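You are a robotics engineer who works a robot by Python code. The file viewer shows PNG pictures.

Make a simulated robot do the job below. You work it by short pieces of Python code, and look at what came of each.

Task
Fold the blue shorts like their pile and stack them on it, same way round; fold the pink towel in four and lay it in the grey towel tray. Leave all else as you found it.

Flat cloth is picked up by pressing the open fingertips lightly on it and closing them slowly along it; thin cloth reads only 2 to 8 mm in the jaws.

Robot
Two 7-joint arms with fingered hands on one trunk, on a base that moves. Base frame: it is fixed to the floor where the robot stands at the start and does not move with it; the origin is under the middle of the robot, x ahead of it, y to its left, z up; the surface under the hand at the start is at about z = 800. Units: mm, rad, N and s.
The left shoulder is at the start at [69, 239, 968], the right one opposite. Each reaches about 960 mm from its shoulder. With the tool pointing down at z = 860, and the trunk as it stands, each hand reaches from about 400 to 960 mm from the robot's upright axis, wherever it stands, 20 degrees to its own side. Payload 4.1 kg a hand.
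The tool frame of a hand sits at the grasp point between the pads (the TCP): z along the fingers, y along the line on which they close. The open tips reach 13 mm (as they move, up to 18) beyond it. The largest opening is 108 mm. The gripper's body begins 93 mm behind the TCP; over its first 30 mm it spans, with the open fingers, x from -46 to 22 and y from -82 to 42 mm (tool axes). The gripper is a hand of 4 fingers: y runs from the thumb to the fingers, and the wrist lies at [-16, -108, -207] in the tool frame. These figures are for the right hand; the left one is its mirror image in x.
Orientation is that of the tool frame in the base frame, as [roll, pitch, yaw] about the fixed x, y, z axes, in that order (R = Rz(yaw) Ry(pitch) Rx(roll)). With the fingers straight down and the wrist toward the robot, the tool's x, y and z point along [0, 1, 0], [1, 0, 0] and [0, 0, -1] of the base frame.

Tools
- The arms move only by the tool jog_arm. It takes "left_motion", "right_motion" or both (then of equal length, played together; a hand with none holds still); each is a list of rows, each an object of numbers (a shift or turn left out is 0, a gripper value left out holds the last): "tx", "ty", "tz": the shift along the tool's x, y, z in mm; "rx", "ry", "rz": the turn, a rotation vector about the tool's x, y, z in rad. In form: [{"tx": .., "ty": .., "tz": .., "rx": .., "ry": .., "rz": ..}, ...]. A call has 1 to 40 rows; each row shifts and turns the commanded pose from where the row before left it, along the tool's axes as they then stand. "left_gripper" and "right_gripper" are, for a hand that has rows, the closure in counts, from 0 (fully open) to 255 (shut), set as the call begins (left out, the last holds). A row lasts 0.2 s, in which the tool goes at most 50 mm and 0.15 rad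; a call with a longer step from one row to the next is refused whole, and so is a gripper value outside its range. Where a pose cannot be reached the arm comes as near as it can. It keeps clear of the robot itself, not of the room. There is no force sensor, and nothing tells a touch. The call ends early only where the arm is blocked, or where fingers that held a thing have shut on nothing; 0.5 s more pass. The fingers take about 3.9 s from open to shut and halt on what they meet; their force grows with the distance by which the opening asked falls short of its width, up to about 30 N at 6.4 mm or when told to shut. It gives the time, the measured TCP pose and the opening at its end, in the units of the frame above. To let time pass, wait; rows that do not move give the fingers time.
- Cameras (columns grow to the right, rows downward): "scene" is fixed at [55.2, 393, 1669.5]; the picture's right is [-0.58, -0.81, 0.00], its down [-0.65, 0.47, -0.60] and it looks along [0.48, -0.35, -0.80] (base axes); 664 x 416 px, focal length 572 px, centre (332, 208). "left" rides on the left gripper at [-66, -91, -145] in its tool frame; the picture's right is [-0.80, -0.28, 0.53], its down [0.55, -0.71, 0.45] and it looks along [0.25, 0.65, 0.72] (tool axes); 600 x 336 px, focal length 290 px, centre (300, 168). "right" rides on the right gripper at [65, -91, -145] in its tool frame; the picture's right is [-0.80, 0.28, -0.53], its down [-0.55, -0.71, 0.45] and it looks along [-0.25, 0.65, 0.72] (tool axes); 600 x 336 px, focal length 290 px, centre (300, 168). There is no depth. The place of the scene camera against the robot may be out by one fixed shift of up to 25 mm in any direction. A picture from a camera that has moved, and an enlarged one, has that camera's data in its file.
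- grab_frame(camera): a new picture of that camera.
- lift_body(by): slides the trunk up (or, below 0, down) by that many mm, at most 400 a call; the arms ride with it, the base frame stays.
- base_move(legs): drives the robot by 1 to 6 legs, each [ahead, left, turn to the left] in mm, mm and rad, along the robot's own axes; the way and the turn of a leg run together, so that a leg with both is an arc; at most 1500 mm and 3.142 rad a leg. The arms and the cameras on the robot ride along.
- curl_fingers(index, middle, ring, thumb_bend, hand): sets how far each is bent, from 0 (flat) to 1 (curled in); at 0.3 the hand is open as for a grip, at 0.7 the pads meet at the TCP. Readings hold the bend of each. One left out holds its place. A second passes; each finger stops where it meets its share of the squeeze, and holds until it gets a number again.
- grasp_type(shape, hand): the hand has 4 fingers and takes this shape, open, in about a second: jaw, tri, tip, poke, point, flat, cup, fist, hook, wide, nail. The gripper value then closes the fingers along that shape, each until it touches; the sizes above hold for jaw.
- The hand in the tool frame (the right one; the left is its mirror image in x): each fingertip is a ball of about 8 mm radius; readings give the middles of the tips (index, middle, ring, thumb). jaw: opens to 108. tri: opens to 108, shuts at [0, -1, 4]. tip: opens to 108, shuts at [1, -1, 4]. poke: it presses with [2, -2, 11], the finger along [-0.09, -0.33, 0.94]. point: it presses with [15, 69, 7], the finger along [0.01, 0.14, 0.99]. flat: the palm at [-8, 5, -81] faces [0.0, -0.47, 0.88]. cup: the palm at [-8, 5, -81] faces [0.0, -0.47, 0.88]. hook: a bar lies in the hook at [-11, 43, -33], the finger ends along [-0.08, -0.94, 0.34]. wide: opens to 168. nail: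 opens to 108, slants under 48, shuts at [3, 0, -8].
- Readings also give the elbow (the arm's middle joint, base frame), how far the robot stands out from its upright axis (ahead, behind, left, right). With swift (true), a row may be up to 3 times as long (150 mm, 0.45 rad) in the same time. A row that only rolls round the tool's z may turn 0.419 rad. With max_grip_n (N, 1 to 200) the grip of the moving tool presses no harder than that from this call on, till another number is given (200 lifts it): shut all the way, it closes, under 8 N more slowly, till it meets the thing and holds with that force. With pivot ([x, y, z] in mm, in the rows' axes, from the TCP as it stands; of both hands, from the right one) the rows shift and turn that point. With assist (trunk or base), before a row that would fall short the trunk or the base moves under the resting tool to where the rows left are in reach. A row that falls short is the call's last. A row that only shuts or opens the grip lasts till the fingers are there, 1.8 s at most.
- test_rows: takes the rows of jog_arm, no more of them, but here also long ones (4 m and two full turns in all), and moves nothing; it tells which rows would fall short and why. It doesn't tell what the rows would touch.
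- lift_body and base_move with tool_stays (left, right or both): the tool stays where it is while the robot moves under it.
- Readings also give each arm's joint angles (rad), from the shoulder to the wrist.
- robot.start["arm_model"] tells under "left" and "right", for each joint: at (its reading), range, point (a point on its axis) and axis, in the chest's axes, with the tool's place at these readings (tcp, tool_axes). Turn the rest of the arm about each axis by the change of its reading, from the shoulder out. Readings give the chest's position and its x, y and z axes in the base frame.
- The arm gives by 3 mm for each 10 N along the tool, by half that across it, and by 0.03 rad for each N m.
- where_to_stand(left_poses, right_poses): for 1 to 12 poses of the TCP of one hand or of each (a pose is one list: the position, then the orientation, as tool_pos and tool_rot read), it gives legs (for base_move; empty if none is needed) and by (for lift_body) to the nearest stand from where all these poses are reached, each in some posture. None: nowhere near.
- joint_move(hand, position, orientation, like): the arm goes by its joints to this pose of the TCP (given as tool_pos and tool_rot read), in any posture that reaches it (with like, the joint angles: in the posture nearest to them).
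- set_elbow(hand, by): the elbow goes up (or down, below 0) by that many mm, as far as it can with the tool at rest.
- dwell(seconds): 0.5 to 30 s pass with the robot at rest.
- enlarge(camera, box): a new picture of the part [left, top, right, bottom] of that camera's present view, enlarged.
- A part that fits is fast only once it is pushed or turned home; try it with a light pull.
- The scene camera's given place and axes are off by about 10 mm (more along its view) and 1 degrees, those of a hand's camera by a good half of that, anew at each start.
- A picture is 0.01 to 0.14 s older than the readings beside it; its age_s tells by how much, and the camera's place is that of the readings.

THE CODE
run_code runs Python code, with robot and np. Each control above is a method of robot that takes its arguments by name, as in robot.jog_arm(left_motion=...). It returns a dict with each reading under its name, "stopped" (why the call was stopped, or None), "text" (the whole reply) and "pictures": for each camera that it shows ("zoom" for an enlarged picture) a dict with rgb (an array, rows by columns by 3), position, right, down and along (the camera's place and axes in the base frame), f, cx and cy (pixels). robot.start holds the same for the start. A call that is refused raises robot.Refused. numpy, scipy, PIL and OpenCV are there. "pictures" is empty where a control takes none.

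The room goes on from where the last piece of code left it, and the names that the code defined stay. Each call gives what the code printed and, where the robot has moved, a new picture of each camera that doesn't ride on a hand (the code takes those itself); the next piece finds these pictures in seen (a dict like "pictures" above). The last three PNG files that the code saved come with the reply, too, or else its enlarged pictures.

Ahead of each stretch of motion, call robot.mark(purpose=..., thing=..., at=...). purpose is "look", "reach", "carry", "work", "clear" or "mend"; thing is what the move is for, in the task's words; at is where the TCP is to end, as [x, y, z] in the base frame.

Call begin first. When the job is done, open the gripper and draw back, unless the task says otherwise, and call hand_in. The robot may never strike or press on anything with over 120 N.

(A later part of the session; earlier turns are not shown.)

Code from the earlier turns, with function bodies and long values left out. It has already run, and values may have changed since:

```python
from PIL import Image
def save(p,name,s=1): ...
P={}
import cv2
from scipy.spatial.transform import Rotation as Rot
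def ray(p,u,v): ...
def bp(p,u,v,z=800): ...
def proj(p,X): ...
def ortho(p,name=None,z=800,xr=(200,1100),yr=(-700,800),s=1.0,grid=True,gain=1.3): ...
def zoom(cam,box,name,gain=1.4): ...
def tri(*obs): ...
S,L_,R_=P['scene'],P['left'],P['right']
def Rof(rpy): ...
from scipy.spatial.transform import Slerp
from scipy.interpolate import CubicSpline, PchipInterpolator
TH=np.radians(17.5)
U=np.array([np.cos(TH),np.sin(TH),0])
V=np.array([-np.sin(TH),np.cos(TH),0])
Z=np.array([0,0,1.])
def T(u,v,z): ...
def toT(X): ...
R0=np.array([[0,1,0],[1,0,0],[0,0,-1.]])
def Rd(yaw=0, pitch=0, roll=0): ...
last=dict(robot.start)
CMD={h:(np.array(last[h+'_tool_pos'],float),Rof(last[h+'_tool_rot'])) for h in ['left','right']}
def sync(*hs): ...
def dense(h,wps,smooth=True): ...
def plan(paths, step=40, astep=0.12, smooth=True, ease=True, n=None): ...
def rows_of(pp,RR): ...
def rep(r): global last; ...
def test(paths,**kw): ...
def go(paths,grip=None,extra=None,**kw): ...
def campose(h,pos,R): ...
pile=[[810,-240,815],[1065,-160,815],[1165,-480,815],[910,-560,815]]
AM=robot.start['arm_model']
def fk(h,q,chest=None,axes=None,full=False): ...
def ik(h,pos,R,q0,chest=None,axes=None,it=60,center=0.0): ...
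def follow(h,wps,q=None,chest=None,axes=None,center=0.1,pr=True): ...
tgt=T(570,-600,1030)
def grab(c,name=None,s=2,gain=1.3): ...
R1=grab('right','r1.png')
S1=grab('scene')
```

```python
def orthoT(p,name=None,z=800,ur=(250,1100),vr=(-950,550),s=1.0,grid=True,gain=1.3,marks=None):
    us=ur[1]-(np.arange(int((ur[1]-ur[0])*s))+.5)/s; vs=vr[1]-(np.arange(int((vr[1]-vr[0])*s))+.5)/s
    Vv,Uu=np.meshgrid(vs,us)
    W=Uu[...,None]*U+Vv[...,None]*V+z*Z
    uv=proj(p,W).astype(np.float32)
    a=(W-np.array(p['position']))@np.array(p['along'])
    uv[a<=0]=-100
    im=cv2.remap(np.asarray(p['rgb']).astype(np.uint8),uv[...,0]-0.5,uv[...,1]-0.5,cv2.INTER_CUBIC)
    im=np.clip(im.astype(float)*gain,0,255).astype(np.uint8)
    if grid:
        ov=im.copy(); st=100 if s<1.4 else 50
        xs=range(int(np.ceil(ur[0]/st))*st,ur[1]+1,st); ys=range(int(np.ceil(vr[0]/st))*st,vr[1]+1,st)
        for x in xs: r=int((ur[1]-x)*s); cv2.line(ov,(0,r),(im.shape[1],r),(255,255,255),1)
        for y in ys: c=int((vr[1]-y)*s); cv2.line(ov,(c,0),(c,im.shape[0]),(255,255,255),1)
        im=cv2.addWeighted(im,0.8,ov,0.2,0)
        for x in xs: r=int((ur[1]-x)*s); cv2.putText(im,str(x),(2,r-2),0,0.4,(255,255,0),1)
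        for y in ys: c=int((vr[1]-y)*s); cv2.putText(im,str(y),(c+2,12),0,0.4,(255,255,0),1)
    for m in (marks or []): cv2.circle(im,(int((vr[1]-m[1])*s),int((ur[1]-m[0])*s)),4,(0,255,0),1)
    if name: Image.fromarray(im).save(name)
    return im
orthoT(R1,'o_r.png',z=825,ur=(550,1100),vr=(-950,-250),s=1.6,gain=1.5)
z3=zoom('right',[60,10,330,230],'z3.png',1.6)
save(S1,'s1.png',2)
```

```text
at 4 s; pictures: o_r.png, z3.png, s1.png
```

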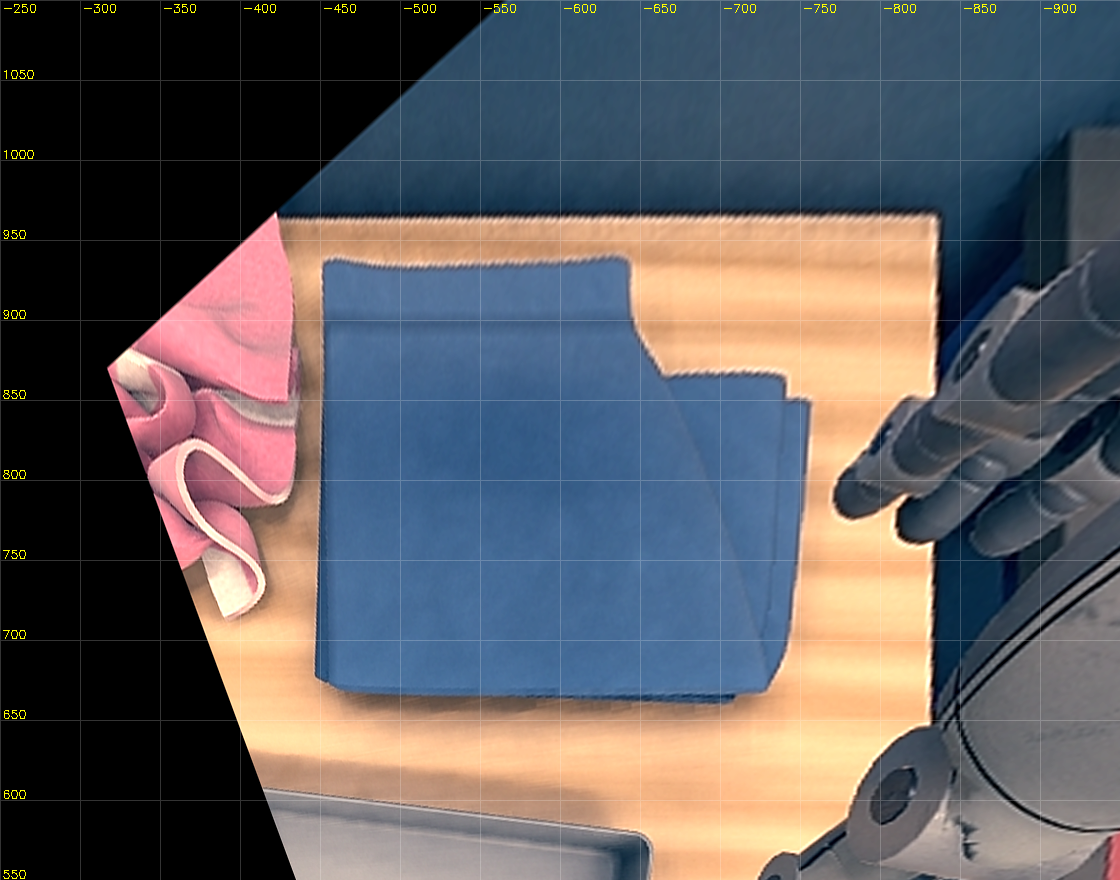

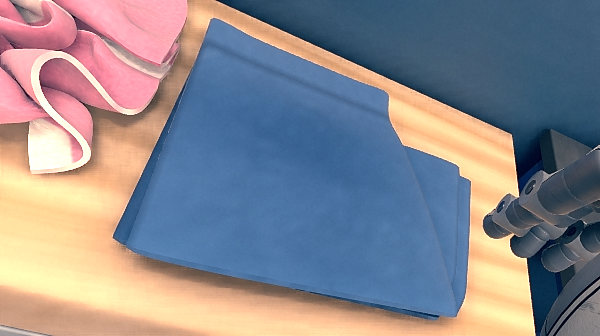

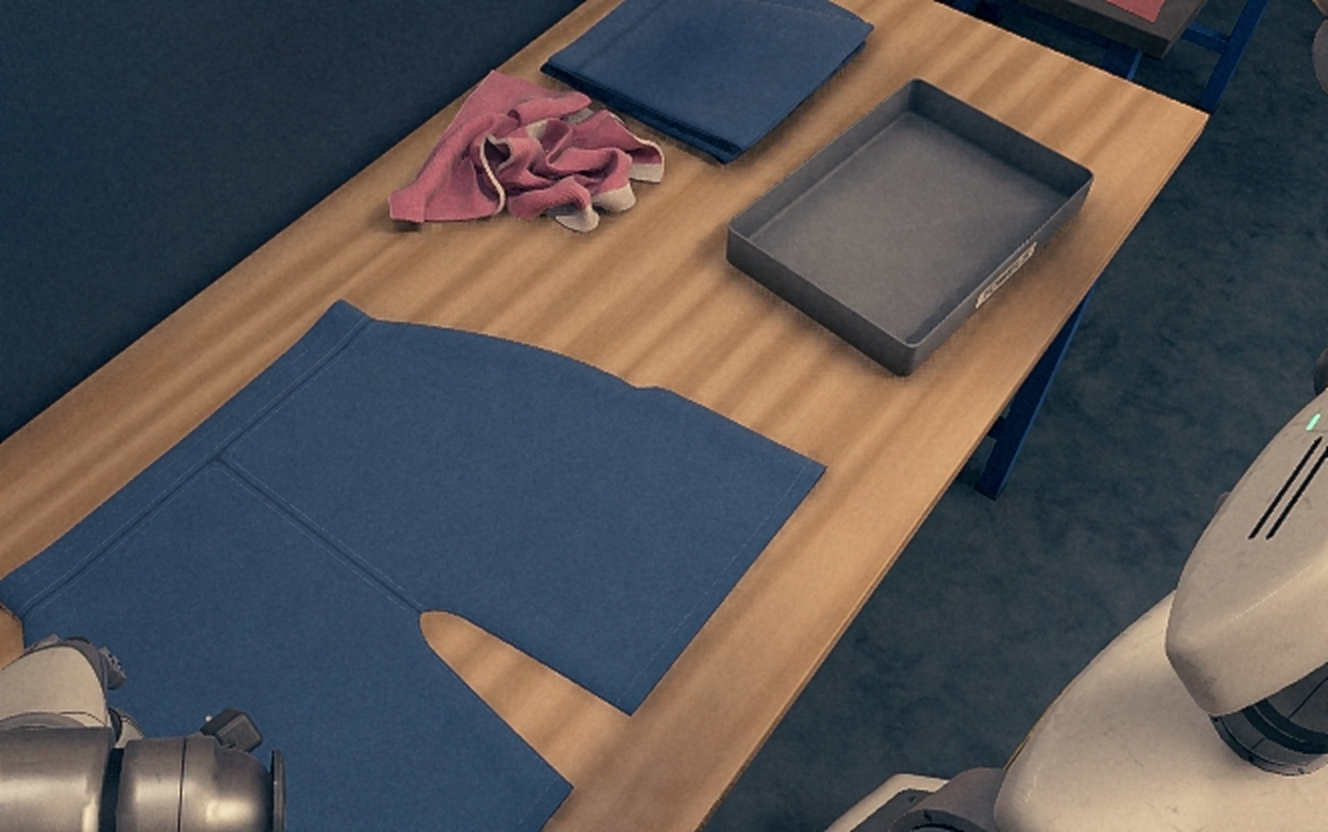

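```python
from scipy.optimize import least_squares
for c in P: P[c]['st']={k:robot.start[k] for k in robot.start if k.startswith(('left_','right_'))}
P['scene']['cam']='scene';P['left']['cam']='left';P['right']['cam']='right';R1['cam']='right';S1['cam']='scene'
def corr(p,x):
    B=np.stack([p['right'],p['down'],p['along']],1)
    B2=B@Rot.from_rotvec(x[3:]).as_matrix()
    return {**p,'position':np.array(p['position'])+B@x[:3],'right':B2[:,0],'down':B2[:,1],'along':B2[:,2]}
def tipW(p,h,i):
    s=p['st']; return np.array(s[h+'_tool_pos'])+Rof(s[h+'_tool_rot'])@np.array(s[h+'_fingertips'][i])
S0,L0,R0_=P['scene'],P['left'],P['right']
# features: name:(height over table or None,[(pic,u,v) in 2x px])
FE={'junction':(3,[(S0,219,460),(L0,729,113),(R0_,162,124)]),
 'crotch':(2,[(S0,421,612),(L0,1041,236)]),
 'waistR':(3,[(S0,343,298),(R0_,479,188)]),
 'bandR':(3,[(S0,375,319),(R0_,476,240)]),
 'notchR':(2,[(S0,637,387),(R0_,549,617)]),
 'pileNL':(None,[(S1,741,150),(R1,164,340)]),
 'pileFL':(None,[(S1,549,59),(R1,278,44)]),
 'pileNR':(None,[(S1,873,26),(R1,598,431)]),
 'trayFR':(None,[(S1,917,79),(R1,499,555)]),
 'trayFL':(None,[(S1,729,226),(R0_,821,602)]),
}
LN={'far':[(S1,0,441),(S1,585,0),(R0_,302,0),(R0_,740,232),(L0,482,229),(L0,686,0),(R1,250,4),(R1,670,196)],
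    'right':[(S1,938,2),(S1,1208,115),(R1,670,196),(R1,705,480),(R1,724,650)]}
TIPS=[(R0_,'right',0,648,316),(R0_,'right',1,684,342),(R0_,'right',2,727,357),(L0,'left',0,568,311),(L0,'left',1,529,339),(L0,'left',2,486,358),(S0,'right',3,603,328)]
def calib():
    names=list(FE); 
    x0=np.r_[np.zeros(18),800,TH,1010,-850,np.concatenate([bp(FE[n][1][0][0],FE[n][1][0][1]/2,FE[n][1][0][2]/2,805) for n in names])]
    def res(x):
        C={'scene':x[:6],'left':x[6:12],'right':x[12:18]};zt,th,uf,vr=x[18:22];r=[]
        r+=list(x[:3]/18)+list(x[3:6]/0.015)
        for k in (6,12): r+=list(x[k:k+3]/4)+list(x[k+3:k+6]/0.008)
        r.append((zt-800)/10)
        for i,n in enumerate(names):
            X=x[22+3*i:25+3*i]
            if FE[n][0] is not None: r.append((X[2]-zt-FE[n][0])/1)
            for p,u,v in FE[n][1]: r+=list((proj(corr(p,C[p['cam']]),X)-[u/2,v/2])/1.0)
        for p,u,v in LN['far']:
            X=bp(corr(p,C[p['cam']]),u/2,v/2,zt); r.append((X[0]*np.cos(th)+X[1]*np.sin(th)-uf)/2.5)
        for p,u,v in LN['right']:
            X=bp(corr(p,C[p['cam']]),u/2,v/2,zt); r.append((-X[0]*np.sin(th)+X[1]*np.cos(th)-vr)/2.5)
        for p,h,i,u,v in TIPS: r+=list((proj(corr(p,C[p['cam']]),tipW(p,h,i))-[u/2,v/2])/1.5)
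        return np.array(r)
    s=least_squares(res,x0,loss='soft_l1',x_scale=np.r_[np.tile([5,5,5,.01,.01,.01],3),5,.01,np.full(len(x0)-20,5.)]);x=s.x
    print('rms',np.sqrt((s.fun**2).mean()),'max',np.abs(s.fun).max()); print(x[:18].reshape(3,6).round(3)); print('zt',x[18],'th',np.degrees(x[19]),x[20:22])
    for i,n in enumerate(names): print(n,toT(x[22+3*i:25+3*i]).round(1))
    return {'scene':x[:6],'left':x[6:12],'right':x[12:18]},x[18]
CAL,ZT=calib()
def C(p,cam=None): return corr(p,CAL[cam or p['cam']])
orthoT(C(S1),'o_s.png',z=ZT+2,s=1.0)
```

```text
rms 0.6429581132993897 max 3.3211160930005974
[[-1.099e+01  6.590e+00  1.110e+01 -2.000e-02  6.000e-03  1.000e-03]
 [ 3.432e+00 -7.410e-01  7.526e+00 -5.000e-03 -4.000e-03  4.000e-03]
 [-6.413e+00 -2.392e+00 -4.371e+00 -2.000e-03 -6.000e-03  4.000e-03]]
zt 796.6517390452361 th 16.910688297959897 [1007.52292371 -838.95986349]
junction [832.3 147.2 799.8]
crotch [583.2 148.6 798.7]
waistR [888.9 -50.2 799.8]
bandR [839.2 -54.7 799.6]
notchR [ 584.9 -141.7  798.5]
pileNL [ 673.8 -444.8  825.5]
pileFL [ 938.8 -441.4  822.9]
pileNR [ 671.8 -720.5  822.7]
trayFR [ 571.8 -634.4  847.9]
trayFL [ 607.1 -323.6  849. ]
at 4 s; pictures: o_s.png
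```

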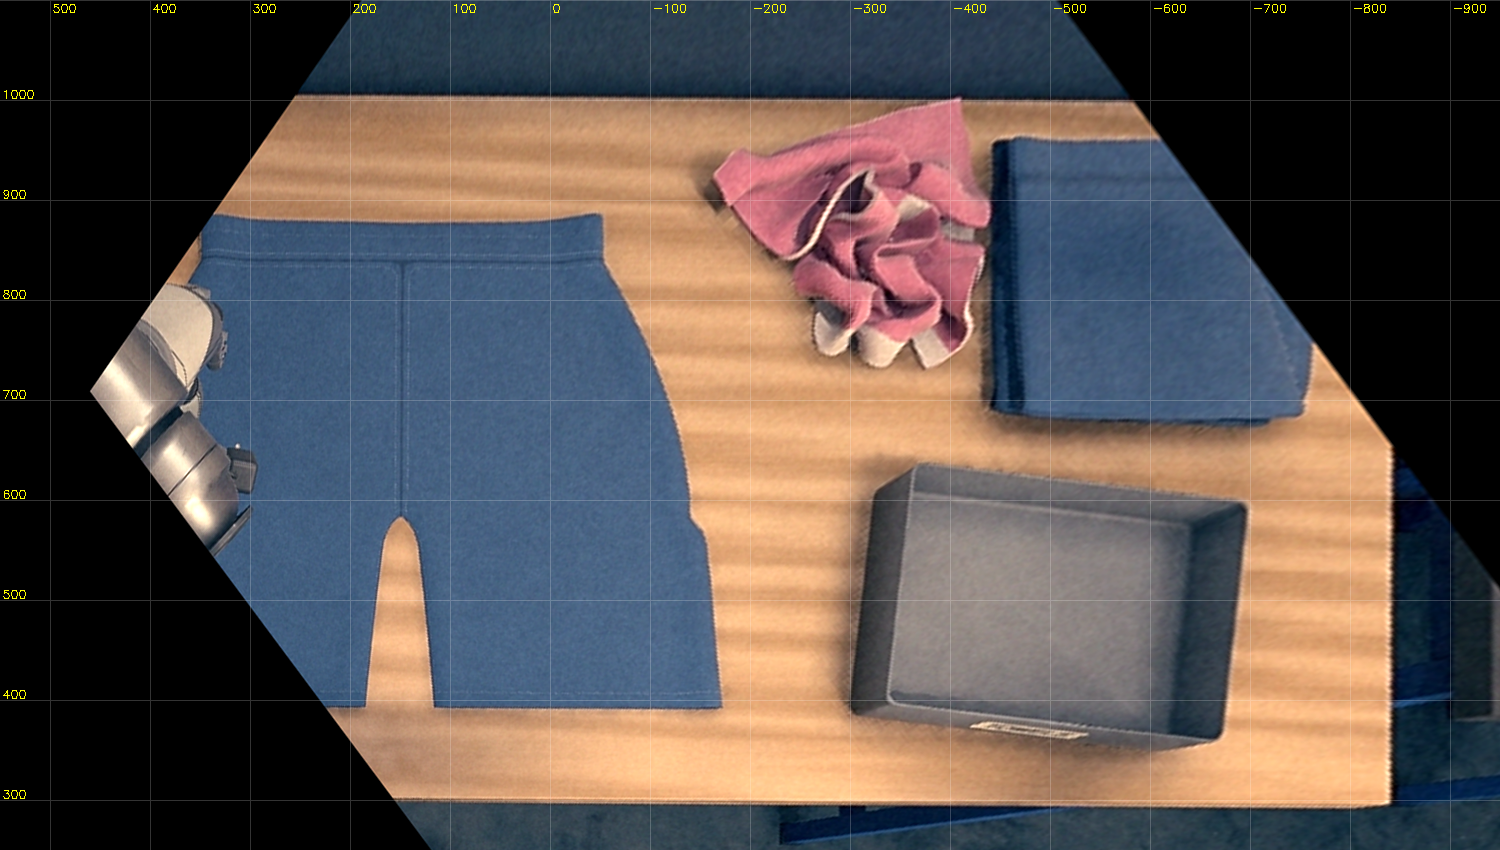

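```python
Sc=C(S1)
print('table leg foot',toT(bp(Sc,990/2,495/2,0)).round())
for z in (200,300,400): print('base corner',z,bp(Sc,900/2,775/2,z).round())
for z in (900,1000): print('chest',z,bp(Sc,1000/2,790/2,z).round(),bp(Sc,1100/2,660/2,z).round())
def stand(ub,vb,hd,dz):
    A=Rot.from_euler('z',TH+np.radians(hd)).as_matrix()
    return T(ub,vb,968+dz)+A@np.array([7,3,0]),A
def caps(h,q,c,A):
    p,R,pts,ax=fk(h,q,c,A,True); sx=1 if h=='right' else -1
    cam=p+R@np.array([65*sx,-91,-145]);palm=p+R@np.array([-12*sx,-15,-90])
    return [(pts[1],pts[3],62),(pts[3],pts[4],62),(pts[4],pts[5],55),(pts[5],pts[6],55),(pts[6],palm,45),(palm,p,35),(cam,pts[6],22)]
def segd(a,b,c,d):
    s=np.linspace(0,1,9)[:,None];X=a+(b-a)*s;e=d-c
    t=np.clip((X-c)@e/(e@e),0,1)[:,None]
    return np.linalg.norm(X-c-t*e,axis=1).min()
def clear(ql,qr,c,A):
    return min(segd(a,b,c_,d)-r1-r2 for a,b,r1 in caps('left',ql,c,A) for c_,d,r2 in caps('right',qr,c,A))
def margin(h,q):
    rg=np.array(AM[h]['range']);return np.minimum(q-rg[:,0],rg[:,1]-q).min()
def arc(u,r,a,k=0.8): return T(u,148+r*np.cos(a),812+k*r*np.sin(a))
QN={'left':np.array([1.0,0.9,1.0,1.5,1.6,-1.3,1.3]),'right':np.array([1.0,0.9,-1.0,1.5,-1.6,1.3,-1.3])}
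import time,itertools
t0=time.time();resu=[]
for opt in (2,1):
  for ub,vb,hd,dz in ([(0,0,-17.5,150),(0,0,-17.5,300),(30,60,-17.5,200),(30,60,-17.5,300),(30,120,-17.5,300),(40,150,0,250),(30,0,-30,300)] if opt==2 else [(30,240,17,300),(30,180,17,300),(40,150,0,250)]):
    c,A=stand(ub,vb,hd,dz)
    if opt==2: spec={'left':(862,138,Rd(-80,0,25)),'right':(415,258,Rd(80,0,-0))}
    else: spec={'left':(415,258,Rd(-80,0,0)),'right':(862,138,Rd(80,0,-25))}
    q={h:QN[h].copy() for h in QN};out=[]
    for a in np.linspace(0,np.pi,5):
        es=[]
        for h,(u,r_,R) in spec.items():
            q[h],e,ae=ik(h,arc(u,r_,a),R,q[h],c,A,center=0.1);es.append(round(e))
        out.append((es,round(clear(q['left'],q['right'],c,A)),round(min(margin(h,q[h]) for h in q),2)))
    print(opt,(ub,vb,hd,dz),out)
print(toT(Rd(-80,0,25)[:,2]),time.time()-t0)
```

```text
table leg foot [ 338. -788.   -0.]
base corner 200 [ 268. -127.  200.]
base corner 300 [254. -91. 300.]
base corner 400 [239. -55. 400.]
chest 900 [123.  80. 900.] [147. -44. 900.]
chest 1000 [ 115.  122. 1000.] [ 136.   15. 1000.]
2 (0, 0, -17.5, 150) [([0, 122], -75, np.float64(0.02)), ([0, 8], -77, np.float64(0.02)), ([0, 5], 29, np.float64(0.02)), ([0, 13], 171, np.float64(0.02)), ([0, 26], 227, np.float64(0.02))]
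2 (0, 0, -17.5, 300) [([0, 204], 27, np.float64(0.02)), ([0, 10], -81, np.float64(0.02)), ([0, 4], 12, np.float64(0.02)), ([0, 16], 142, np.float64(0.02)), ([0, 34], 190, np.float64(0.02))]
2 (30, 60, -17.5, 200) [([0, 16], -105, np.float64(0.02)), ([0, 0], -67, np.float64(0.02)), ([0, 2], 65, np.float64(0.02)), ([0, 17], 204, np.float64(0.02)), ([0, 33], 238, np.float64(0.02))]
2 (30, 60, -17.5, 300) [([0, 75], -44, np.float64(0.02)), ([0, 0], -78, np.float64(0.03)), ([0, 0], 52, np.float64(0.04)), ([0, 19], 171, np.float64(0.02)), ([0, 40], 212, np.float64(0.02))]
2 (30, 120, -17.5, 300) [([0, 7], -68, np.float64(0.02)), ([0, 0], -52, np.float64(0.11)), ([0, 4], 78, np.float64(0.02)), ([0, 28], 180, np.float64(0.02)), ([0, 49], 227, np.float64(0.02))]
2 (40, 150, 0, 250) [([0, 0], -49, np.float64(0.35)), ([0, 0], -30, np.float64(0.45)), ([0, 0], 96, np.float64(0.19)), ([0, 26], 192, np.float64(0.02)), ([5, 47], 265, np.float64(0.02))]
2 (30, 0, -30, 300) [([0, 295], 101, np.float64(0.02)), ([0, 103], -42, np.float64(0.02)), ([0, 8], 15, np.float64(0.02)), ([0, 21], 157, np.float64(0.02)), ([0, 38], 202, np.float64(0.02))]
1 (30, 240, 17, 300) [([0, 67], 345, np.float64(0.02)), ([0, 55], 282, np.float64(0.02)), ([0, 61], 126, np.float64(0.02)), ([0, 76], 2, np.float64(0.02)), ([70, 93], 48, np.float64(0.02))]
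1 (30, 180, 17, 300) [([0, 69], 347, np.float64(0.02)), ([0, 52], 293, np.float64(0.02)), ([0, 55], 167, np.float64(0.02)), ([0, 68], 50, np.float64(0.02)), ([0, 92], 43, np.float64(0.02))]
1 (40, 150, 0, 250) [([0, 181], 208, np.float64(0.02)), ([64, 70], 287, np.float64(0.02)), ([53, 64], 161, np.float64(0.02)), ([0, 74], 38, np.float64(0.02)), ([0, 468], 85, np.float64(0.02))]
[ 0.41619774  0.07338689 -0.90630779] 0.7170765399932861
at 4 s; pictures: none, as the robot has not moved
```

```python
rng=np.random.default_rng(0)
def sols(h,pos,R,c,A,n=30):
    rg=np.array(AM[h]['range']);o=[]
    for i in range(n):
        q,e,a=ik(h,pos,R,rng.uniform(rg[:,0],rg[:,1])*0.7,c,A,it=100,center=0.3)
        if e<2 and a<0.02 and not any(np.abs(q-x).max()<0.5 for x in o): o.append(q)
    return o
c,A=stand(0,0,0,200)
for h,sg in (('left',1),('right',-1)):
  for yaw in (0,60,90):
    print(h,yaw)
    for q in sols(h,T(600,sg*150,812),Rd(-sg*yaw),c,A): print('   ',q.round(2),toT(fk(h,q,c,A,True)[2][3]).round())
```

```text
left 0
    [ 0.95  0.9  -1.05  1.9  -2.48  1.31 -1.94] [ 371.  475. 1064.]
    [ 0.91  0.9  -1.32  2.12  0.43 -1.35  1.53] [ 359.  479. 1045.]
    [ 0.32 -0.12 -0.19  1.96 -0.22 -1.66  0.21] [222. 179. 818.]
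    [ 1.59  0.87 -1.9   1.88 -2.35  0.94 -1.39] [ 434.  407. 1242.]
    [ 0.42  0.37 -0.58  2.04  0.13 -1.66  0.78] [263. 351. 850.]
left 60
    [ 1.37  1.07 -1.86  1.99  0.99 -0.34  0.51] [ 384.  488. 1195.]
    [ 1.86  0.74 -2.42  1.67 -2.48 -0.15 -1.89] [ 441.  346. 1317.]
    [ 0.49  0.56 -0.45  1.96  0.96 -1.41 -0.21] [285. 416. 896.]
    [ 0.47  0.39 -0.07  1.63 -2.23  1.56  2.44] [285. 366. 869.]
    [ 1.57  0.99 -2.24  1.77 -0.22  0.05  1.8 ] [ 406.  453. 1240.]
    [ 0.81  0.97 -1.04  1.99  1.12 -0.88  0.09] [ 331.  506. 1044.]
    [ 0.74  0.88 -0.8   1.6  -1.75  0.98  2.72] [ 329.  490. 1013.]
    [ 1.39  1.04 -1.89  1.63 -1.08  0.31  2.55] [ 393.  477. 1197.]
    [ 1.88  0.75 -2.43  1.93  2.47  0.15 -0.57] [ 438.  349. 1323.]
left 90
    [ 1.8  -0.29  2.52  1.78  1.91  1.62  0.32] [ 421.   29. 1186.]
    [ 1.48  0.95 -2.08  1.52 -0.34  0.55  1.48] [ 414.  448. 1209.]
    [ 0.89  0.87 -1.    1.38 -1.32  1.09  2.01] [ 363.  472. 1042.]
    [ 0.73  0.78 -0.7   1.8   1.49 -1.28 -0.69] [340. 461. 988.]
    [ 1.17  0.97 -1.54  1.43 -0.92  0.79  1.85] [ 389.  476. 1129.]
    [ 1.35  1.   -1.63  1.79  2.02 -0.63 -0.84] [ 401.  467. 1186.]
right 0
    [ 0.33 -0.13 -0.18  1.96 -0.23 -1.66  0.2 ] [ 222. -174.  818.]
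    [ 0.67  0.76 -1.    2.1   0.36 -1.49  1.27] [ 322. -455.  960.]
    [ 1.15  0.94 -1.31  1.9  -2.42  1.2  -1.78] [ 393. -468. 1121.]
    [ 1.13  0.96 -1.6   2.13  0.45 -1.23  1.72] [ 384. -476. 1109.]
    [ 0.41  0.34 -0.55  2.03  0.11 -1.67  0.74] [ 259. -339.  844.]
right 60
    [ 0.67  0.83 -0.66  1.6  -1.82  1.08  2.69] [ 320. -478.  984.]
    [ 0.45  0.4  -0.29  1.95  0.87 -1.57 -0.32] [ 276. -364.  863.]
    [ 1.57  1.01 -2.2   1.92  0.51 -0.1   1.07] [ 402. -459. 1239.]
    [ 1.55  1.   -2.19  1.71 -0.52  0.11  2.08] [ 404. -457. 1233.]
    [ 1.87  0.74 -2.43  1.67 -2.48 -0.15 -1.89] [ 440. -345. 1317.]
    [ 0.81  0.98 -1.04  2.    1.13 -0.88  0.09] [ 330. -506. 1042.]
    [ 1.88  0.76 -2.43  1.93  2.47  0.15 -0.56] [ 437. -349. 1323.]
    [ 1.31  1.08 -1.77  2.    1.05 -0.41  0.42] [ 377. -494. 1180.]
right 90
    [ 1.6   0.91 -2.29  1.59 -0.03  0.48  1.24] [ 423. -426. 1240.]
    [ 0.64  0.57 -0.36  1.37 -1.81  1.54  2.01] [ 333. -407.  930.]
    [ 1.69 -0.38  2.33  1.78  2.01  1.76  0.38] [ 408.  -14. 1142.]
    [ 1.13  0.97 -1.47  1.42 -0.98  0.83  1.88] [ 385. -477. 1117.]
    [ 0.71  0.76 -0.67  1.8   1.47 -1.32 -0.7 ] [ 337. -455.  979.]
    [ 1.63 -0.38  2.08  1.41 -1.01 -1.78 -2.35] [ 411.  -21. 1132.]
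    [ 1.35  1.   -1.63  1.79  2.02 -0.63 -0.84] [ 400. -467. 1185.]
at 4 s; pictures: none, as the robot has not moved
```

```python
QA=np.array([1.0,0.95,-1.3,1.8,1.3,-0.9,-0.2])
def evalfold(opt,ub,vb,hd,dz,yf=80,rf=25,yn=80,rn=0,seedf=QA,seedn=QA,pr=False):
    c,A=stand(ub,vb,hd,dz)
    if opt==2: spec={'left':(862,138,Rd(-yf,0,rf)),'right':(415,258,Rd(yn,0,-rn))}; q={'left':seedf.copy(),'right':seedn.copy()}
    else: spec={'left':(415,258,Rd(-yn,0,rn)),'right':(862,138,Rd(yf,0,-rf))}; q={'right':seedf.copy(),'left':seedn.copy()}
    E=[];CL=[];M=[];ext=[]
    for a in np.linspace(0,np.pi,7):
        for h,(u,r_,R) in spec.items():
            q[h],e,ae=ik(h,arc(u,r_,a),R,q[h],c,A,center=0.1);E.append(e+ae*300);ext.append(q[h][3])
        CL.append(clear(q['left'],q['right'],c,A));M.append(min(margin(h,q[h]) for h in q))
        if pr: print(round(CL[-1]),[ (q[h].round(2).tolist(),toT(fk(h,q[h],c,A,True)[2][3]).round().tolist()) for h in q])
    return round(max(E)),round(min(CL)),round(min(M),2),round(min(ext),2)
res=[]
for opt in (1,2):
  for ub in (40,):
   for vb in (0,100,200,300,400):
    for hd in ((0,15,30,45) if opt==1 else (0,-17.5,-30,-45)):
     for dz in (200,320):
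      for sf in (QA,np.array([1.6,0.95,-2.1,1.5,1.3,-0.5,-0.2])):
        r=evalfold(opt,ub,vb,hd,dz,seedf=sf)
        if r[0]<3: res.append((r,opt,ub,vb,hd,dz,sf[0]))
for r in sorted(res,key=lambda r:-r[0][1])[:30]: print(r)
```

```text
((0, 200, np.float64(0.37), np.float64(0.83)), 2, 40, 400, -45, 320, np.float64(1.6))
((0, 198, np.float64(0.37), np.float64(0.81)), 2, 40, 400, -45, 320, np.float64(1.0))
((0, 191, np.float64(0.19), np.float64(0.64)), 2, 40, 400, -30, 200, np.float64(1.6))
((0, 178, np.float64(0.19), np.float64(0.61)), 2, 40, 400, -30, 200, np.float64(1.0))
((0, 176, np.float64(0.22), np.float64(0.83)), 2, 40, 300, -30, 320, np.float64(1.6))
((0, 172, np.float64(0.22), np.float64(0.85)), 1, 40, 0, 30, 320, np.float64(1.6))
((0, 170, np.float64(0.22), np.float64(0.81)), 2, 40, 300, -30, 320, np.float64(1.0))
((0, 166, np.float64(0.22), np.float64(0.84)), 1, 40, 0, 30, 320, np.float64(1.0))
((0, 160, np.float64(0.02), np.float64(0.74)), 2, 40, 300, -17.5, 200, np.float64(1.6))
((0, 151, np.float64(0.4), np.float64(1.16)), 2, 40, 400, -45, 200, np.float64(1.0))
((0, 150, np.float64(0.4), np.float64(1.18)), 2, 40, 400, -45, 200, np.float64(1.6))
((0, 144, np.float64(0.07), np.float64(0.83)), 2, 40, 200, -17.5, 320, np.float64(1.6))
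((0, 143, np.float64(0.04), np.float64(0.76)), 1, 40, 100, 15, 320, np.float64(1.6))
((0, 143, np.float64(0.02), np.float64(0.71)), 2, 40, 300, -17.5, 200, np.float64(1.0))
((0, 139, np.float64(0.15), np.float64(1.19)), 2, 40, 300, -45, 320, np.float64(1.0))
((0, 139, np.float64(0.15), np.float64(1.17)), 2, 40, 300, -45, 320, np.float64(1.6))
((0, 136, np.float64(0.13), np.float64(1.2)), 1, 40, 0, 45, 320, np.float64(1.0))
((0, 135, np.float64(0.13), np.float64(1.18)), 1, 40, 0, 45, 320, np.float64(1.6))
((0, 134, np.float64(0.07), np.float64(0.81)), 2, 40, 200, -17.5, 320, np.float64(1.0))
((0, 133, np.float64(0.04), np.float64(0.73)), 1, 40, 100, 15, 320, np.float64(1.0))
((0, 130, np.float64(0.19), np.float64(1.18)), 2, 40, 300, -30, 200, np.float64(1.6))
((0, 129, np.float64(0.19), np.float64(1.16)), 2, 40, 300, -30, 200, np.float64(1.0))
((0, 126, np.float64(0.19), np.float64(1.2)), 1, 40, 0, 30, 200, np.float64(1.6))
((0, 125, np.float64(0.19), np.float64(1.18)), 1, 40, 0, 30, 200, np.float64(1.0))
((0, 122, np.float64(0.13), np.float64(1.15)), 2, 40, 200, -30, 320, np.float64(1.6))
((0, 118, np.float64(0.13), np.float64(1.16)), 2, 40, 200, -30, 320, np.float64(1.0))
((0, 117, np.float64(0.11), np.float64(1.16)), 1, 40, 100, 30, 320, np.float64(1.6))
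((0, 115, np.float64(0.11), np.float64(1.17)), 1, 40, 100, 30, 320, np.float64(1.0))
((0, 105, np.float64(0.02), np.float64(1.17)), 2, 40, 200, -17.5, 200, np.float64(1.6))
((0, 100, np.float64(0.05), np.float64(1.11)), 2, 40, 100, -17.5, 320, np.float64(1.6))
at 4 s; pictures: none, as the robot has not moved
```

```python
print(evalfold(1,40,30,25,300,pr=True))
print(evalfold(1,40,30,25,300,yf=70,rf=20,yn=70,rn=0,pr=True))
print(evalfold(1,40,30,25,300,yf=45,rf=0,yn=60,rn=0,pr=True))
print(evalfold(1,40,50,25,280,yf=60,rf=15,yn=60,rn=0,pr=True))
```

```text
300 [([1.05, 0.39, -1.28, 0.88, 0.9, -0.5, -0.16], [555.0, -54.0, 1107.0]), ([0.86, 1.02, -1.28, 1.91, 1.71, -0.85, -1.02], [122.0, 635.0, 1159.0])]
293 [([1.06, 0.53, -1.23, 1.12, 0.86, -0.62, -0.09], [575.0, -98.0, 1130.0]), ([0.98, 1.1, -1.22, 2.13, 1.73, -0.91, -0.78], [124.0, 648.0, 1209.0])]
277 [([1.04, 0.7, -1.19, 1.34, 0.87, -0.69, -0.07], [585.0, -160.0, 1149.0]), ([1.11, 1.01, -1.2, 2.32, 1.61, -0.93, -0.39], [175.0, 633.0, 1228.0])]
251 [([0.99, 0.87, -1.16, 1.5, 0.9, -0.69, -0.09], [580.0, -227.0, 1163.0]), ([1.22, 0.72, -1.25, 2.37, 1.35, -0.98, 0.04], [271.0, 571.0, 1212.0])]
180 [([0.9, 1.0, -1.15, 1.58, 0.94, -0.62, -0.14], [565.0, -281.0, 1167.0]), ([1.24, 0.36, -1.37, 2.25, 1.08, -1.03, 0.3], [345.0, 464.0, 1169.0])]
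151 [([0.82, 1.04, -1.15, 1.56, 0.95, -0.52, -0.21], [549.0, -308.0, 1157.0]), ([1.16, 0.09, -1.51, 2.0, 0.89, -0.99, 0.34], [358.0, 372.0, 1111.0])]
175 [([0.75, 1.0, -1.17, 1.45, 0.95, -0.42, -0.27], [540.0, -305.0, 1130.0]), ([1.0, -0.02, -1.64, 1.75, 0.77, -0.87, 0.26], [330.0, 330.0, 1052.0])]
(0, 151, np.float64(0.14), np.float64(0.88))
292 [([1.07, 0.36, -1.27, 0.83, 0.86, -0.57, 0.03], [552.0, -40.0, 1109.0]), ([0.83, 1.05, -1.29, 1.97, 1.58, -0.74, -0.79], [106.0, 640.0, 1159.0])]
284 [([1.08, 0.5, -1.22, 1.08, 0.83, -0.69, 0.1], [573.0, -86.0, 1130.0]), ([0.94, 1.13, -1.23, 2.19, 1.57, -0.82, -0.55], [108.0, 652.0, 1208.0])]
269 [([1.05, 0.67, -1.18, 1.31, 0.83, -0.77, 0.13], [585.0, -149.0, 1148.0]), ([1.07, 1.03, -1.2, 2.38, 1.42, -0.9, -0.14], [161.0, 637.0, 1220.0])]
249 [([0.99, 0.84, -1.14, 1.48, 0.86, -0.78, 0.11], [582.0, -217.0, 1160.0]), ([1.17, 0.71, -1.25, 2.42, 1.16, -1.03, 0.28], [264.0, 572.0, 1194.0])]
176 [([0.91, 0.97, -1.13, 1.56, 0.89, -0.71, 0.06], [567.0, -272.0, 1163.0]), ([1.19, 0.35, -1.37, 2.28, 0.92, -1.12, 0.51], [339.0, 461.0, 1148.0])]
144 [([0.81, 1.02, -1.12, 1.54, 0.89, -0.61, 0.01], [551.0, -301.0, 1151.0]), ([1.11, 0.08, -1.52, 2.03, 0.73, -1.08, 0.55], [348.0, 370.0, 1093.0])]
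167 [([0.75, 0.97, -1.14, 1.44, 0.87, -0.51, -0.04], [540.0, -298.0, 1124.0]), ([0.95, -0.02, -1.65, 1.77, 0.59, -0.94, 0.48], [317.0, 330.0, 1036.0])]
(0, 144, np.float64(0.09), np.float64(0.83))
306 [([1.1, 0.31, -1.19, 0.68, 1.03, -0.63, 0.35], [548.0, -17.0, 1117.0]), ([0.78, 1.07, -1.29, 2.03, 1.38, -0.66, -0.51], [88.0, 642.0, 1154.0])]
296 [([1.1, 0.47, -1.16, 0.97, 0.95, -0.76, 0.48], [572.0, -72.0, 1135.0]), ([0.89, 1.15, -1.22, 2.25, 1.37, -0.77, -0.28], [92.0, 653.0, 1199.0])]
282 [([1.06, 0.65, -1.12, 1.22, 0.95, -0.85, 0.53], [585.0, -138.0, 1150.0]), ([1.0, 1.03, -1.18, 2.43, 1.22, -0.93, 0.11], [150.0, 638.0, 1202.0])]
253 [([1.0, 0.81, -1.08, 1.4, 0.98, -0.86, 0.51], [583.0, -207.0, 1159.0]), ([1.11, 0.69, -1.23, 2.46, 1.0, -1.13, 0.5], [259.0, 568.0, 1171.0])]
171 [([0.91, 0.94, -1.06, 1.48, 1.01, -0.81, 0.46], [569.0, -262.0, 1160.0]), ([1.14, 0.32, -1.37, 2.31, 0.78, -1.23, 0.71], [334.0, 454.0, 1129.0])]
133 [([0.82, 0.99, -1.05, 1.46, 1.03, -0.71, 0.39], [554.0, -290.0, 1148.0]), ([1.07, 0.07, -1.53, 2.05, 0.59, -1.18, 0.75], [341.0, 363.0, 1078.0])]
158 [([0.76, 0.94, -1.07, 1.36, 1.03, -0.62, 0.32], [545.0, -287.0, 1122.0]), ([0.91, -0.03, -1.67, 1.78, 0.44, -1.01, 0.7], [309.0, 326.0, 1025.0])]
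(0, 133, np.float64(0.05), np.float64(0.68))
289 [([1.06, 0.43, -1.24, 0.95, 0.81, -0.68, 0.27], [562.0, -45.0, 1096.0]), ([0.79, 1.08, -1.29, 2.09, 1.32, -0.69, -0.41], [92.0, 662.0, 1138.0])]
280 [([1.08, 0.55, -1.2, 1.15, 0.81, -0.8, 0.31], [579.0, -84.0, 1120.0]), ([0.91, 1.14, -1.2, 2.3, 1.34, -0.81, -0.19], [101.0, 672.0, 1181.0])]
267 [([1.06, 0.72, -1.15, 1.36, 0.84, -0.87, 0.31], [588.0, -143.0, 1139.0]), ([1.04, 0.99, -1.16, 2.46, 1.22, -0.97, 0.19], [167.0, 652.0, 1186.0])]
239 [([1.0, 0.88, -1.12, 1.52, 0.87, -0.86, 0.29], [583.0, -209.0, 1152.0]), ([1.17, 0.65, -1.22, 2.47, 1.02, -1.16, 0.56], [280.0, 574.0, 1164.0])]
155 [([0.91, 1.01, -1.1, 1.59, 0.9, -0.79, 0.24], [566.0, -264.0, 1155.0]), ([1.22, 0.28, -1.36, 2.3, 0.81, -1.24, 0.77], [353.0, 456.0, 1131.0])]
115 [([0.82, 1.06, -1.09, 1.58, 0.9, -0.69, 0.19], [549.0, -293.0, 1143.0]), ([1.15, 0.02, -1.53, 2.04, 0.63, -1.18, 0.81], [360.0, 365.0, 1083.0])]
142 [([0.75, 1.02, -1.11, 1.49, 0.86, -0.59, 0.16], [539.0, -292.0, 1116.0]), ([0.99, -0.08, -1.68, 1.78, 0.48, -1.02, 0.77], [328.0, 329.0, 1027.0])]
(0, 115, np.float64(0.04), np.float64(0.95))
at 4 s; pictures: none, as the robot has not moved
```

```python
print(evalfold(1,25,25,25,330,yf=75,rf=20,yn=75,rn=0,pr=True))
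robot.mark(purpose='reach',thing='blue shorts',at=T(420,430,830).round().tolist())
r=robot.lift_body(by=330,tool_stays='both');rep(r);print(r['text'])
```

```text
299 [([1.17, 0.17, -1.41, 0.37, 1.54, -0.42, -0.6], [510.0, 32.0, 1153.0]), ([0.83, 0.97, -1.29, 1.82, 1.68, -0.8, -0.99], [113.0, 622.0, 1170.0])]
292 [([1.17, 0.45, -1.46, 0.89, 1.13, -0.48, -0.07], [560.0, -60.0, 1180.0]), ([0.94, 1.06, -1.25, 2.07, 1.65, -0.85, -0.73], [113.0, 638.0, 1221.0])]
276 [([1.16, 0.66, -1.42, 1.17, 1.04, -0.55, 0.03], [578.0, -133.0, 1204.0]), ([1.06, 0.98, -1.24, 2.27, 1.49, -0.89, -0.33], [159.0, 625.0, 1238.0])]
253 [([1.11, 0.83, -1.39, 1.35, 1.03, -0.56, 0.03], [578.0, -202.0, 1217.0]), ([1.15, 0.7, -1.28, 2.33, 1.23, -0.98, 0.09], [248.0, 564.0, 1214.0])]
196 [([1.03, 0.96, -1.37, 1.43, 1.04, -0.5, -0.03], [566.0, -256.0, 1218.0]), ([1.16, 0.35, -1.39, 2.2, 0.98, -1.05, 0.33], [317.0, 458.0, 1166.0])]
163 [([0.95, 1.0, -1.37, 1.41, 1.07, -0.41, -0.12], [554.0, -281.0, 1203.0]), ([1.07, 0.09, -1.52, 1.94, 0.8, -1.0, 0.36], [325.0, 367.0, 1110.0])]
187 [([0.89, 0.94, -1.39, 1.29, 1.11, -0.32, -0.21], [546.0, -273.0, 1174.0]), ([0.92, -0.03, -1.64, 1.66, 0.69, -0.86, 0.27], [295.0, 321.0, 1057.0])]
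(3, 163, np.float64(0.18), np.float64(0.37))
t 9.2 stopped: None base [-4.1, -0.7, -0.001] chest z [3.7, 0.1, 1297.0]
  left T [563.3 366.9 984. ] err [-0.5 -1.3 -0.2] 0.003 open 107.6 elbowT [ 157.  522. 1078.] q [-0.32  0.91  0.34  2.3   0.87 -1.32  0.31]
  right T [ 568.3 -601.2 1029.2] err [-1.7 -1.2 -0.8] 0.002 open 107.9 elbowT [ 135. -616. 1300.] q [ 1.1   1.25 -1.14  1.37 -1.88  0.87 -2.58]
time: 9.2
left_tool_pos: [426.9, 519.3, 984.0]
left_tool_rot: [-3.14, 0.0, 1.571]
left_opening: 107.6
left_shape: jaw
left_bend: [0.3, 0.3, 0.3, 0.3]
left_fingertips: [[-8.8, 60.3, 4.0], [10.1, 61.0, 3.5], [28.4, 61.6, 0.6], [6.9, -60.3, 1.9]]
left_joint angles: [-0.325, 0.909, 0.339, 2.295, 0.869, -1.316, 0.307]
left_elbow: [-7.0, 545.0, 1078.0]
right_tool_pos: [722.8, -402.5, 1029.2]
right_tool_rot: [-3.142, 0.0, 1.494]
right_opening: 107.9
right_shape: jaw
right_bend: [0.3, 0.3, 0.3, 0.3]
right_fingertips: [[8.8, 62.0, 4.6], [-10.3, 62.1, 3.7], [-28.0, 62.0, -0.1], [-7.7, -61.2, 2.3]]
right_joint angles: [1.098, 1.251, -1.143, 1.368, -1.885, 0.866, -2.585]
right_elbow: [314.0, -547.0, 1300.0]
trunk travel left (down, up): [-805.0, 135.0]
robot x, y, heading: [-4.1, -0.7, -0.001]
stands out: [800.0, 290.0, 630.0, 620.0]
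chest position: [3.7, 0.1, 1297.0]
chest axes: [[1.0, 0.0, -0.0029], [0.0, 1.0, -0.0001], [0.0029, 0.0001, 1.0]]
at 9 s; pictures: scene
```

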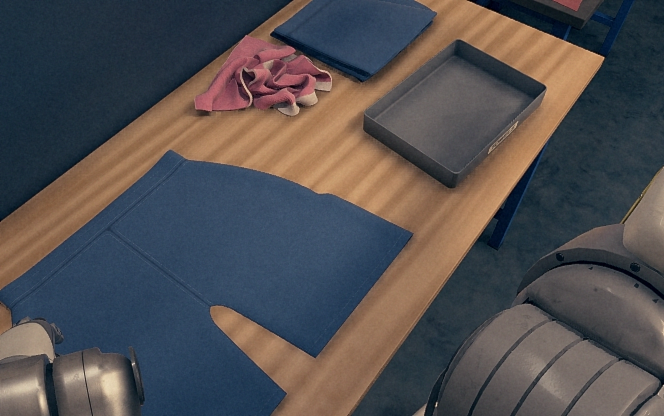

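```python
S2=grab('scene','s2.png');S2['cam']='scene';Sc=C(S2)
for z in (700,800,900,1000,1100,1200): print(z,[bp(Sc,u,v,z).round()[:2].tolist() for u,v in [(432,412),(470,340),(512,305),(530,268),(622,225)]])
for a in [(35,40,26,330,75,25),(40,40,25,330,70,25),(30,50,25,330,70,25)]:
    print(a,evalfold(1,*a[:4],yf=a[4],rf=a[5],yn=75,rn=0))
```

```text
700 [[185.0, 106.0], [239.0, -32.0], [243.0, -142.0], [277.0, -227.0], [237.0, -453.0]]
800 [[172.0, 137.0], [220.0, 13.0], [224.0, -85.0], [255.0, -162.0], [219.0, -363.0]]
900 [[159.0, 167.0], [202.0, 58.0], [205.0, -29.0], [233.0, -96.0], [201.0, -274.0]]
1000 [[146.0, 198.0], [184.0, 104.0], [187.0, 28.0], [210.0, -30.0], [183.0, -185.0]]
1100 [[134.0, 229.0], [165.0, 149.0], [168.0, 85.0], [188.0, 35.0], [164.0, -96.0]]
1200 [[121.0, 260.0], [147.0, 194.0], [149.0, 142.0], [165.0, 101.0], [146.0, -6.0]]
(35, 40, 26, 330, 75, 25) (0, 151, np.float64(0.17), np.float64(0.8))
(40, 40, 25, 330, 70, 25) (0, 149, np.float64(0.14), np.float64(0.78))
(30, 50, 25, 330, 70, 25) (0, 144, np.float64(0.18), np.float64(0.76))
at 9 s; pictures: s2.png
```

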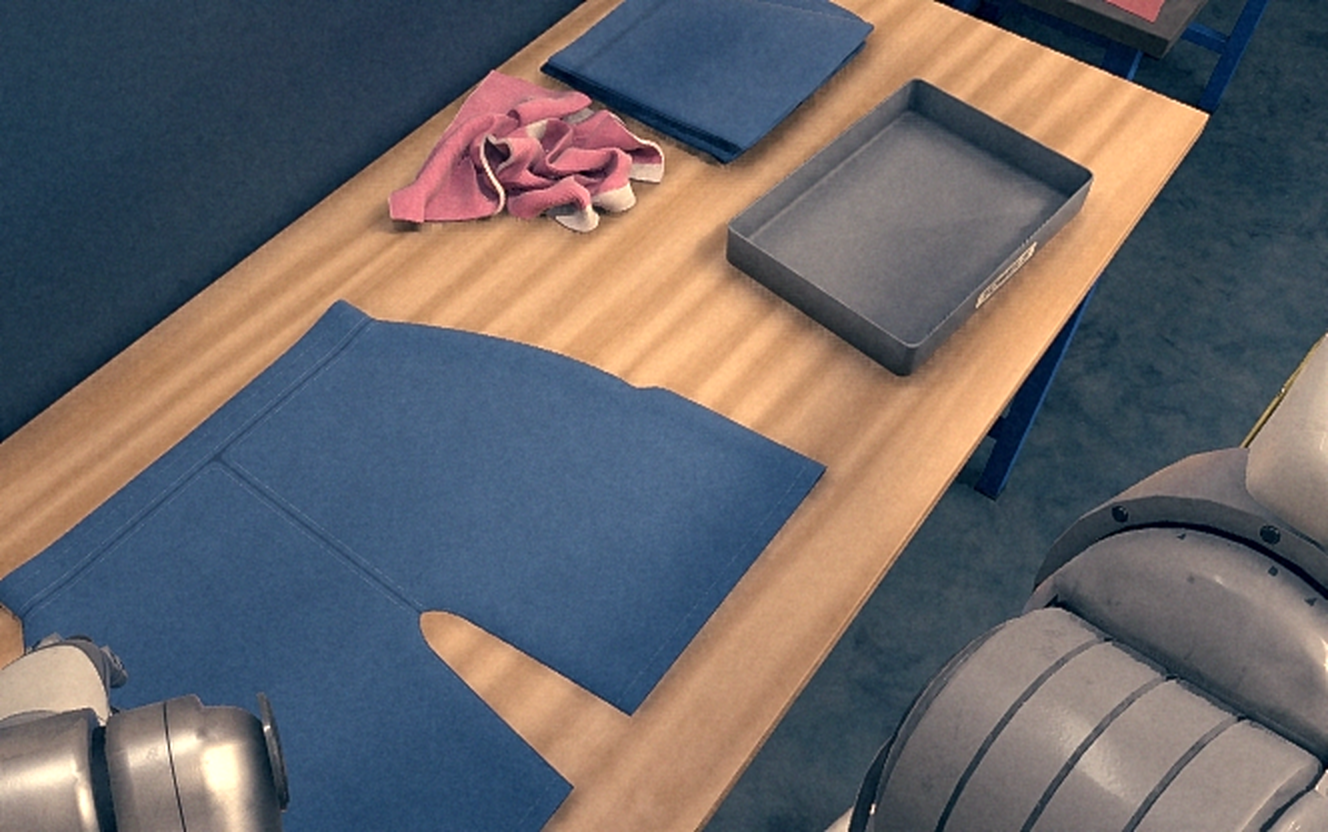

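```python
def leg_to(ub,vb,hd):
    x,y,h0=last['robot x, y, heading']; tgt=T(ub,vb,0)[:2]; dh=TH+np.radians(hd)-h0
    d=Rot.from_euler('z',-h0).as_matrix()[:2,:2]@(tgt-[x,y])
    if abs(dh)>1e-4:
        M=np.array([[np.sin(dh),-(1-np.cos(dh))],[1-np.cos(dh),np.sin(dh)]])/dh; d=np.linalg.solve(M,d)
    return [float(d[0]),float(d[1]),float(dh)]
print(leg_to(35,40,26))
c,A=stand(35,40,26,330)
q0=np.array(last['right_joint angles'])
for tg in [T(780,250,960),T(700,150,1000)]:
    q1,e,a=ik('right',tg,Rd(75,0,-25),np.array([1.1,0.6,-1.3,1.2,1.0,-0.6,-0.1]),c,A,center=0.1);print(q1.round(2),e)
    for s in np.linspace(0,1,9):
        p,R,pts,ax=fk('right',q0+(q1-q0)*s,c,A,True);print(toT(p).round(),toT(R[:,2]).round(2),toT(pts[5]).round(),toT(pts[3]).round())
```

```text
[42.944055611820936, 37.340765056084706, 0.7602182246175334]
[ 1.02  0.75 -1.23  1.63  0.61 -0.89  0.33] 0.00045991163985478344
[ 862.   -3. 1034.] [ 0.  0. -1.] [ 767.  -59. 1240.] [ 560. -312. 1301.]
[ 814.  127. 1068.] [-0.19  0.55 -0.81] [ 750.  -21. 1238.] [ 568. -294. 1286.]
[ 788.  216. 1135.] [-0.25  0.91 -0.34] [ 736.   12. 1238.] [ 575. -276. 1270.]
[ 796.  261. 1199.] [-0.05  0.98  0.17] [ 726.   41. 1236.] [ 580. -258. 1255.]
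[ 830.  273. 1228.] [0.35 0.82 0.45] [ 719.   66. 1231.] [ 584. -239. 1240.]
[ 866.  267. 1205.] [0.76 0.54 0.35] [ 714.   91. 1220.] [ 586. -220. 1225.]
[ 880.  259. 1137.] [ 0.96  0.26 -0.06] [ 707.  115. 1204.] [ 586. -201. 1210.]
[ 851.  253. 1047.] [ 0.83  0.04 -0.56] [ 698.  139. 1181.] [ 585. -181. 1195.]
[780. 250. 960.] [ 0.41 -0.11 -0.91] [ 682.  164. 1154.] [ 582. -161. 1180.]
[ 0.9   1.03 -1.18  2.11  0.53 -1.03  0.47] 0.004756009230157402
[ 862.   -3. 1034.] [ 0.  0. -1.] [ 767.  -59. 1240.] [ 560. -312. 1301.]
[ 801.  121. 1072.] [-0.19  0.56 -0.81] [ 737.  -29. 1240.] [ 562. -307. 1289.]
[ 759.  201. 1143.] [-0.26  0.91 -0.33] [ 711.   -6. 1242.] [ 564. -302. 1277.]
[ 752.  234. 1213.] [-0.08  0.98  0.2 ] [ 689.   11. 1243.] [ 565. -297. 1266.]
[ 774.  234. 1247.] [0.33 0.81 0.48] [ 670.   25. 1242.] [ 566. -292. 1253.]
[ 802.  218. 1228.] [0.75 0.55 0.37] [ 655.   36. 1237.] [ 566. -288. 1241.]
[ 808.  196. 1165.] [ 0.96  0.28 -0.06] [ 640.   46. 1227.] [ 565. -283. 1229.]
[ 774.  175. 1079.] [ 0.82  0.06 -0.57] [ 623.   56. 1213.] [ 564. -279. 1216.]
[ 700.  150. 1000.] [ 0.41 -0.11 -0.91] [ 602.   64. 1194.] [ 562. -274. 1204.]
at 9 s; pictures: none, as the robot has not moved
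```

```python
robot.mark(purpose='reach',thing='blue shorts',at=T(800,270,940).round().tolist())
r=robot.base_move(legs=[leg_to(35,40,26)],tool_stays='left');sync('right');rep(r);sync('right')
if not r['stopped']:
    Rr=Rd(75,0,-25);tg=T(800,270,940)
    q1,e,a=ik('right',tg,Rr,np.array([1.1,0.6,-1.3,1.2,1.0,-0.6,-0.1]),center=0.1)
    r=robot.joint_move(hand='right',position=tg.tolist(),orientation=Rot.from_matrix(Rr).as_euler('xyz').tolist(),like=q1.tolist())
    CMD['right']=(tg,Rr);rep(r)
else: print(r['text'])
print(toT(np.r_[last['robot x, y, heading'][:2],0]),last['stands out'])
R2=grab('right','r2.png');R2['cam']='right';L2=grab('left','l2.png');L2['cam']='left'
```

```text
t 15.9 stopped: None base [24.0, 53.8, 0.778] chest z [29.7, 53.9, 1298.4]
  left T [558.2 377.7 984.8] err [-5.6  9.5  0.6] 0.019 open 107.6 elbowT [ 165.  524. 1043.] q [ 0.65  0.48 -0.64  2.    0.69 -1.45  0.3 ]
  right T [ 866.1    9.8 1029.9] err [297.8 611.    0.7] 0.777 open 107.9 elbowT [ 566. -305. 1302.] q [ 1.1   1.26 -1.14  1.38 -1.89  0.86 -2.58]
t 19.2 stopped: None base [23.9, 53.8, 0.778] chest z [29.6, 54.6, 1297.8]
  left T [558.2 377.9 984.8] err [-5.6  9.7  0.6] 0.019 open 107.6 elbowT [ 165.  524. 1043.] q [ 0.65  0.48 -0.64  2.    0.69 -1.45  0.3 ]
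  right T [799.7 269.5 939.9] err [-0.3 -0.5 -0.1] 0.009 open 107.9 elbowT [ 582. -139. 1166.] q [ 1.    0.7  -1.2   1.52  0.6  -0.86  0.29]
[38.97180714 44.12310334  0.        ] [850.0, 290.0, 450.0, 480.0]
at 19 s; pictures: scene, r2.png, l2.png
```

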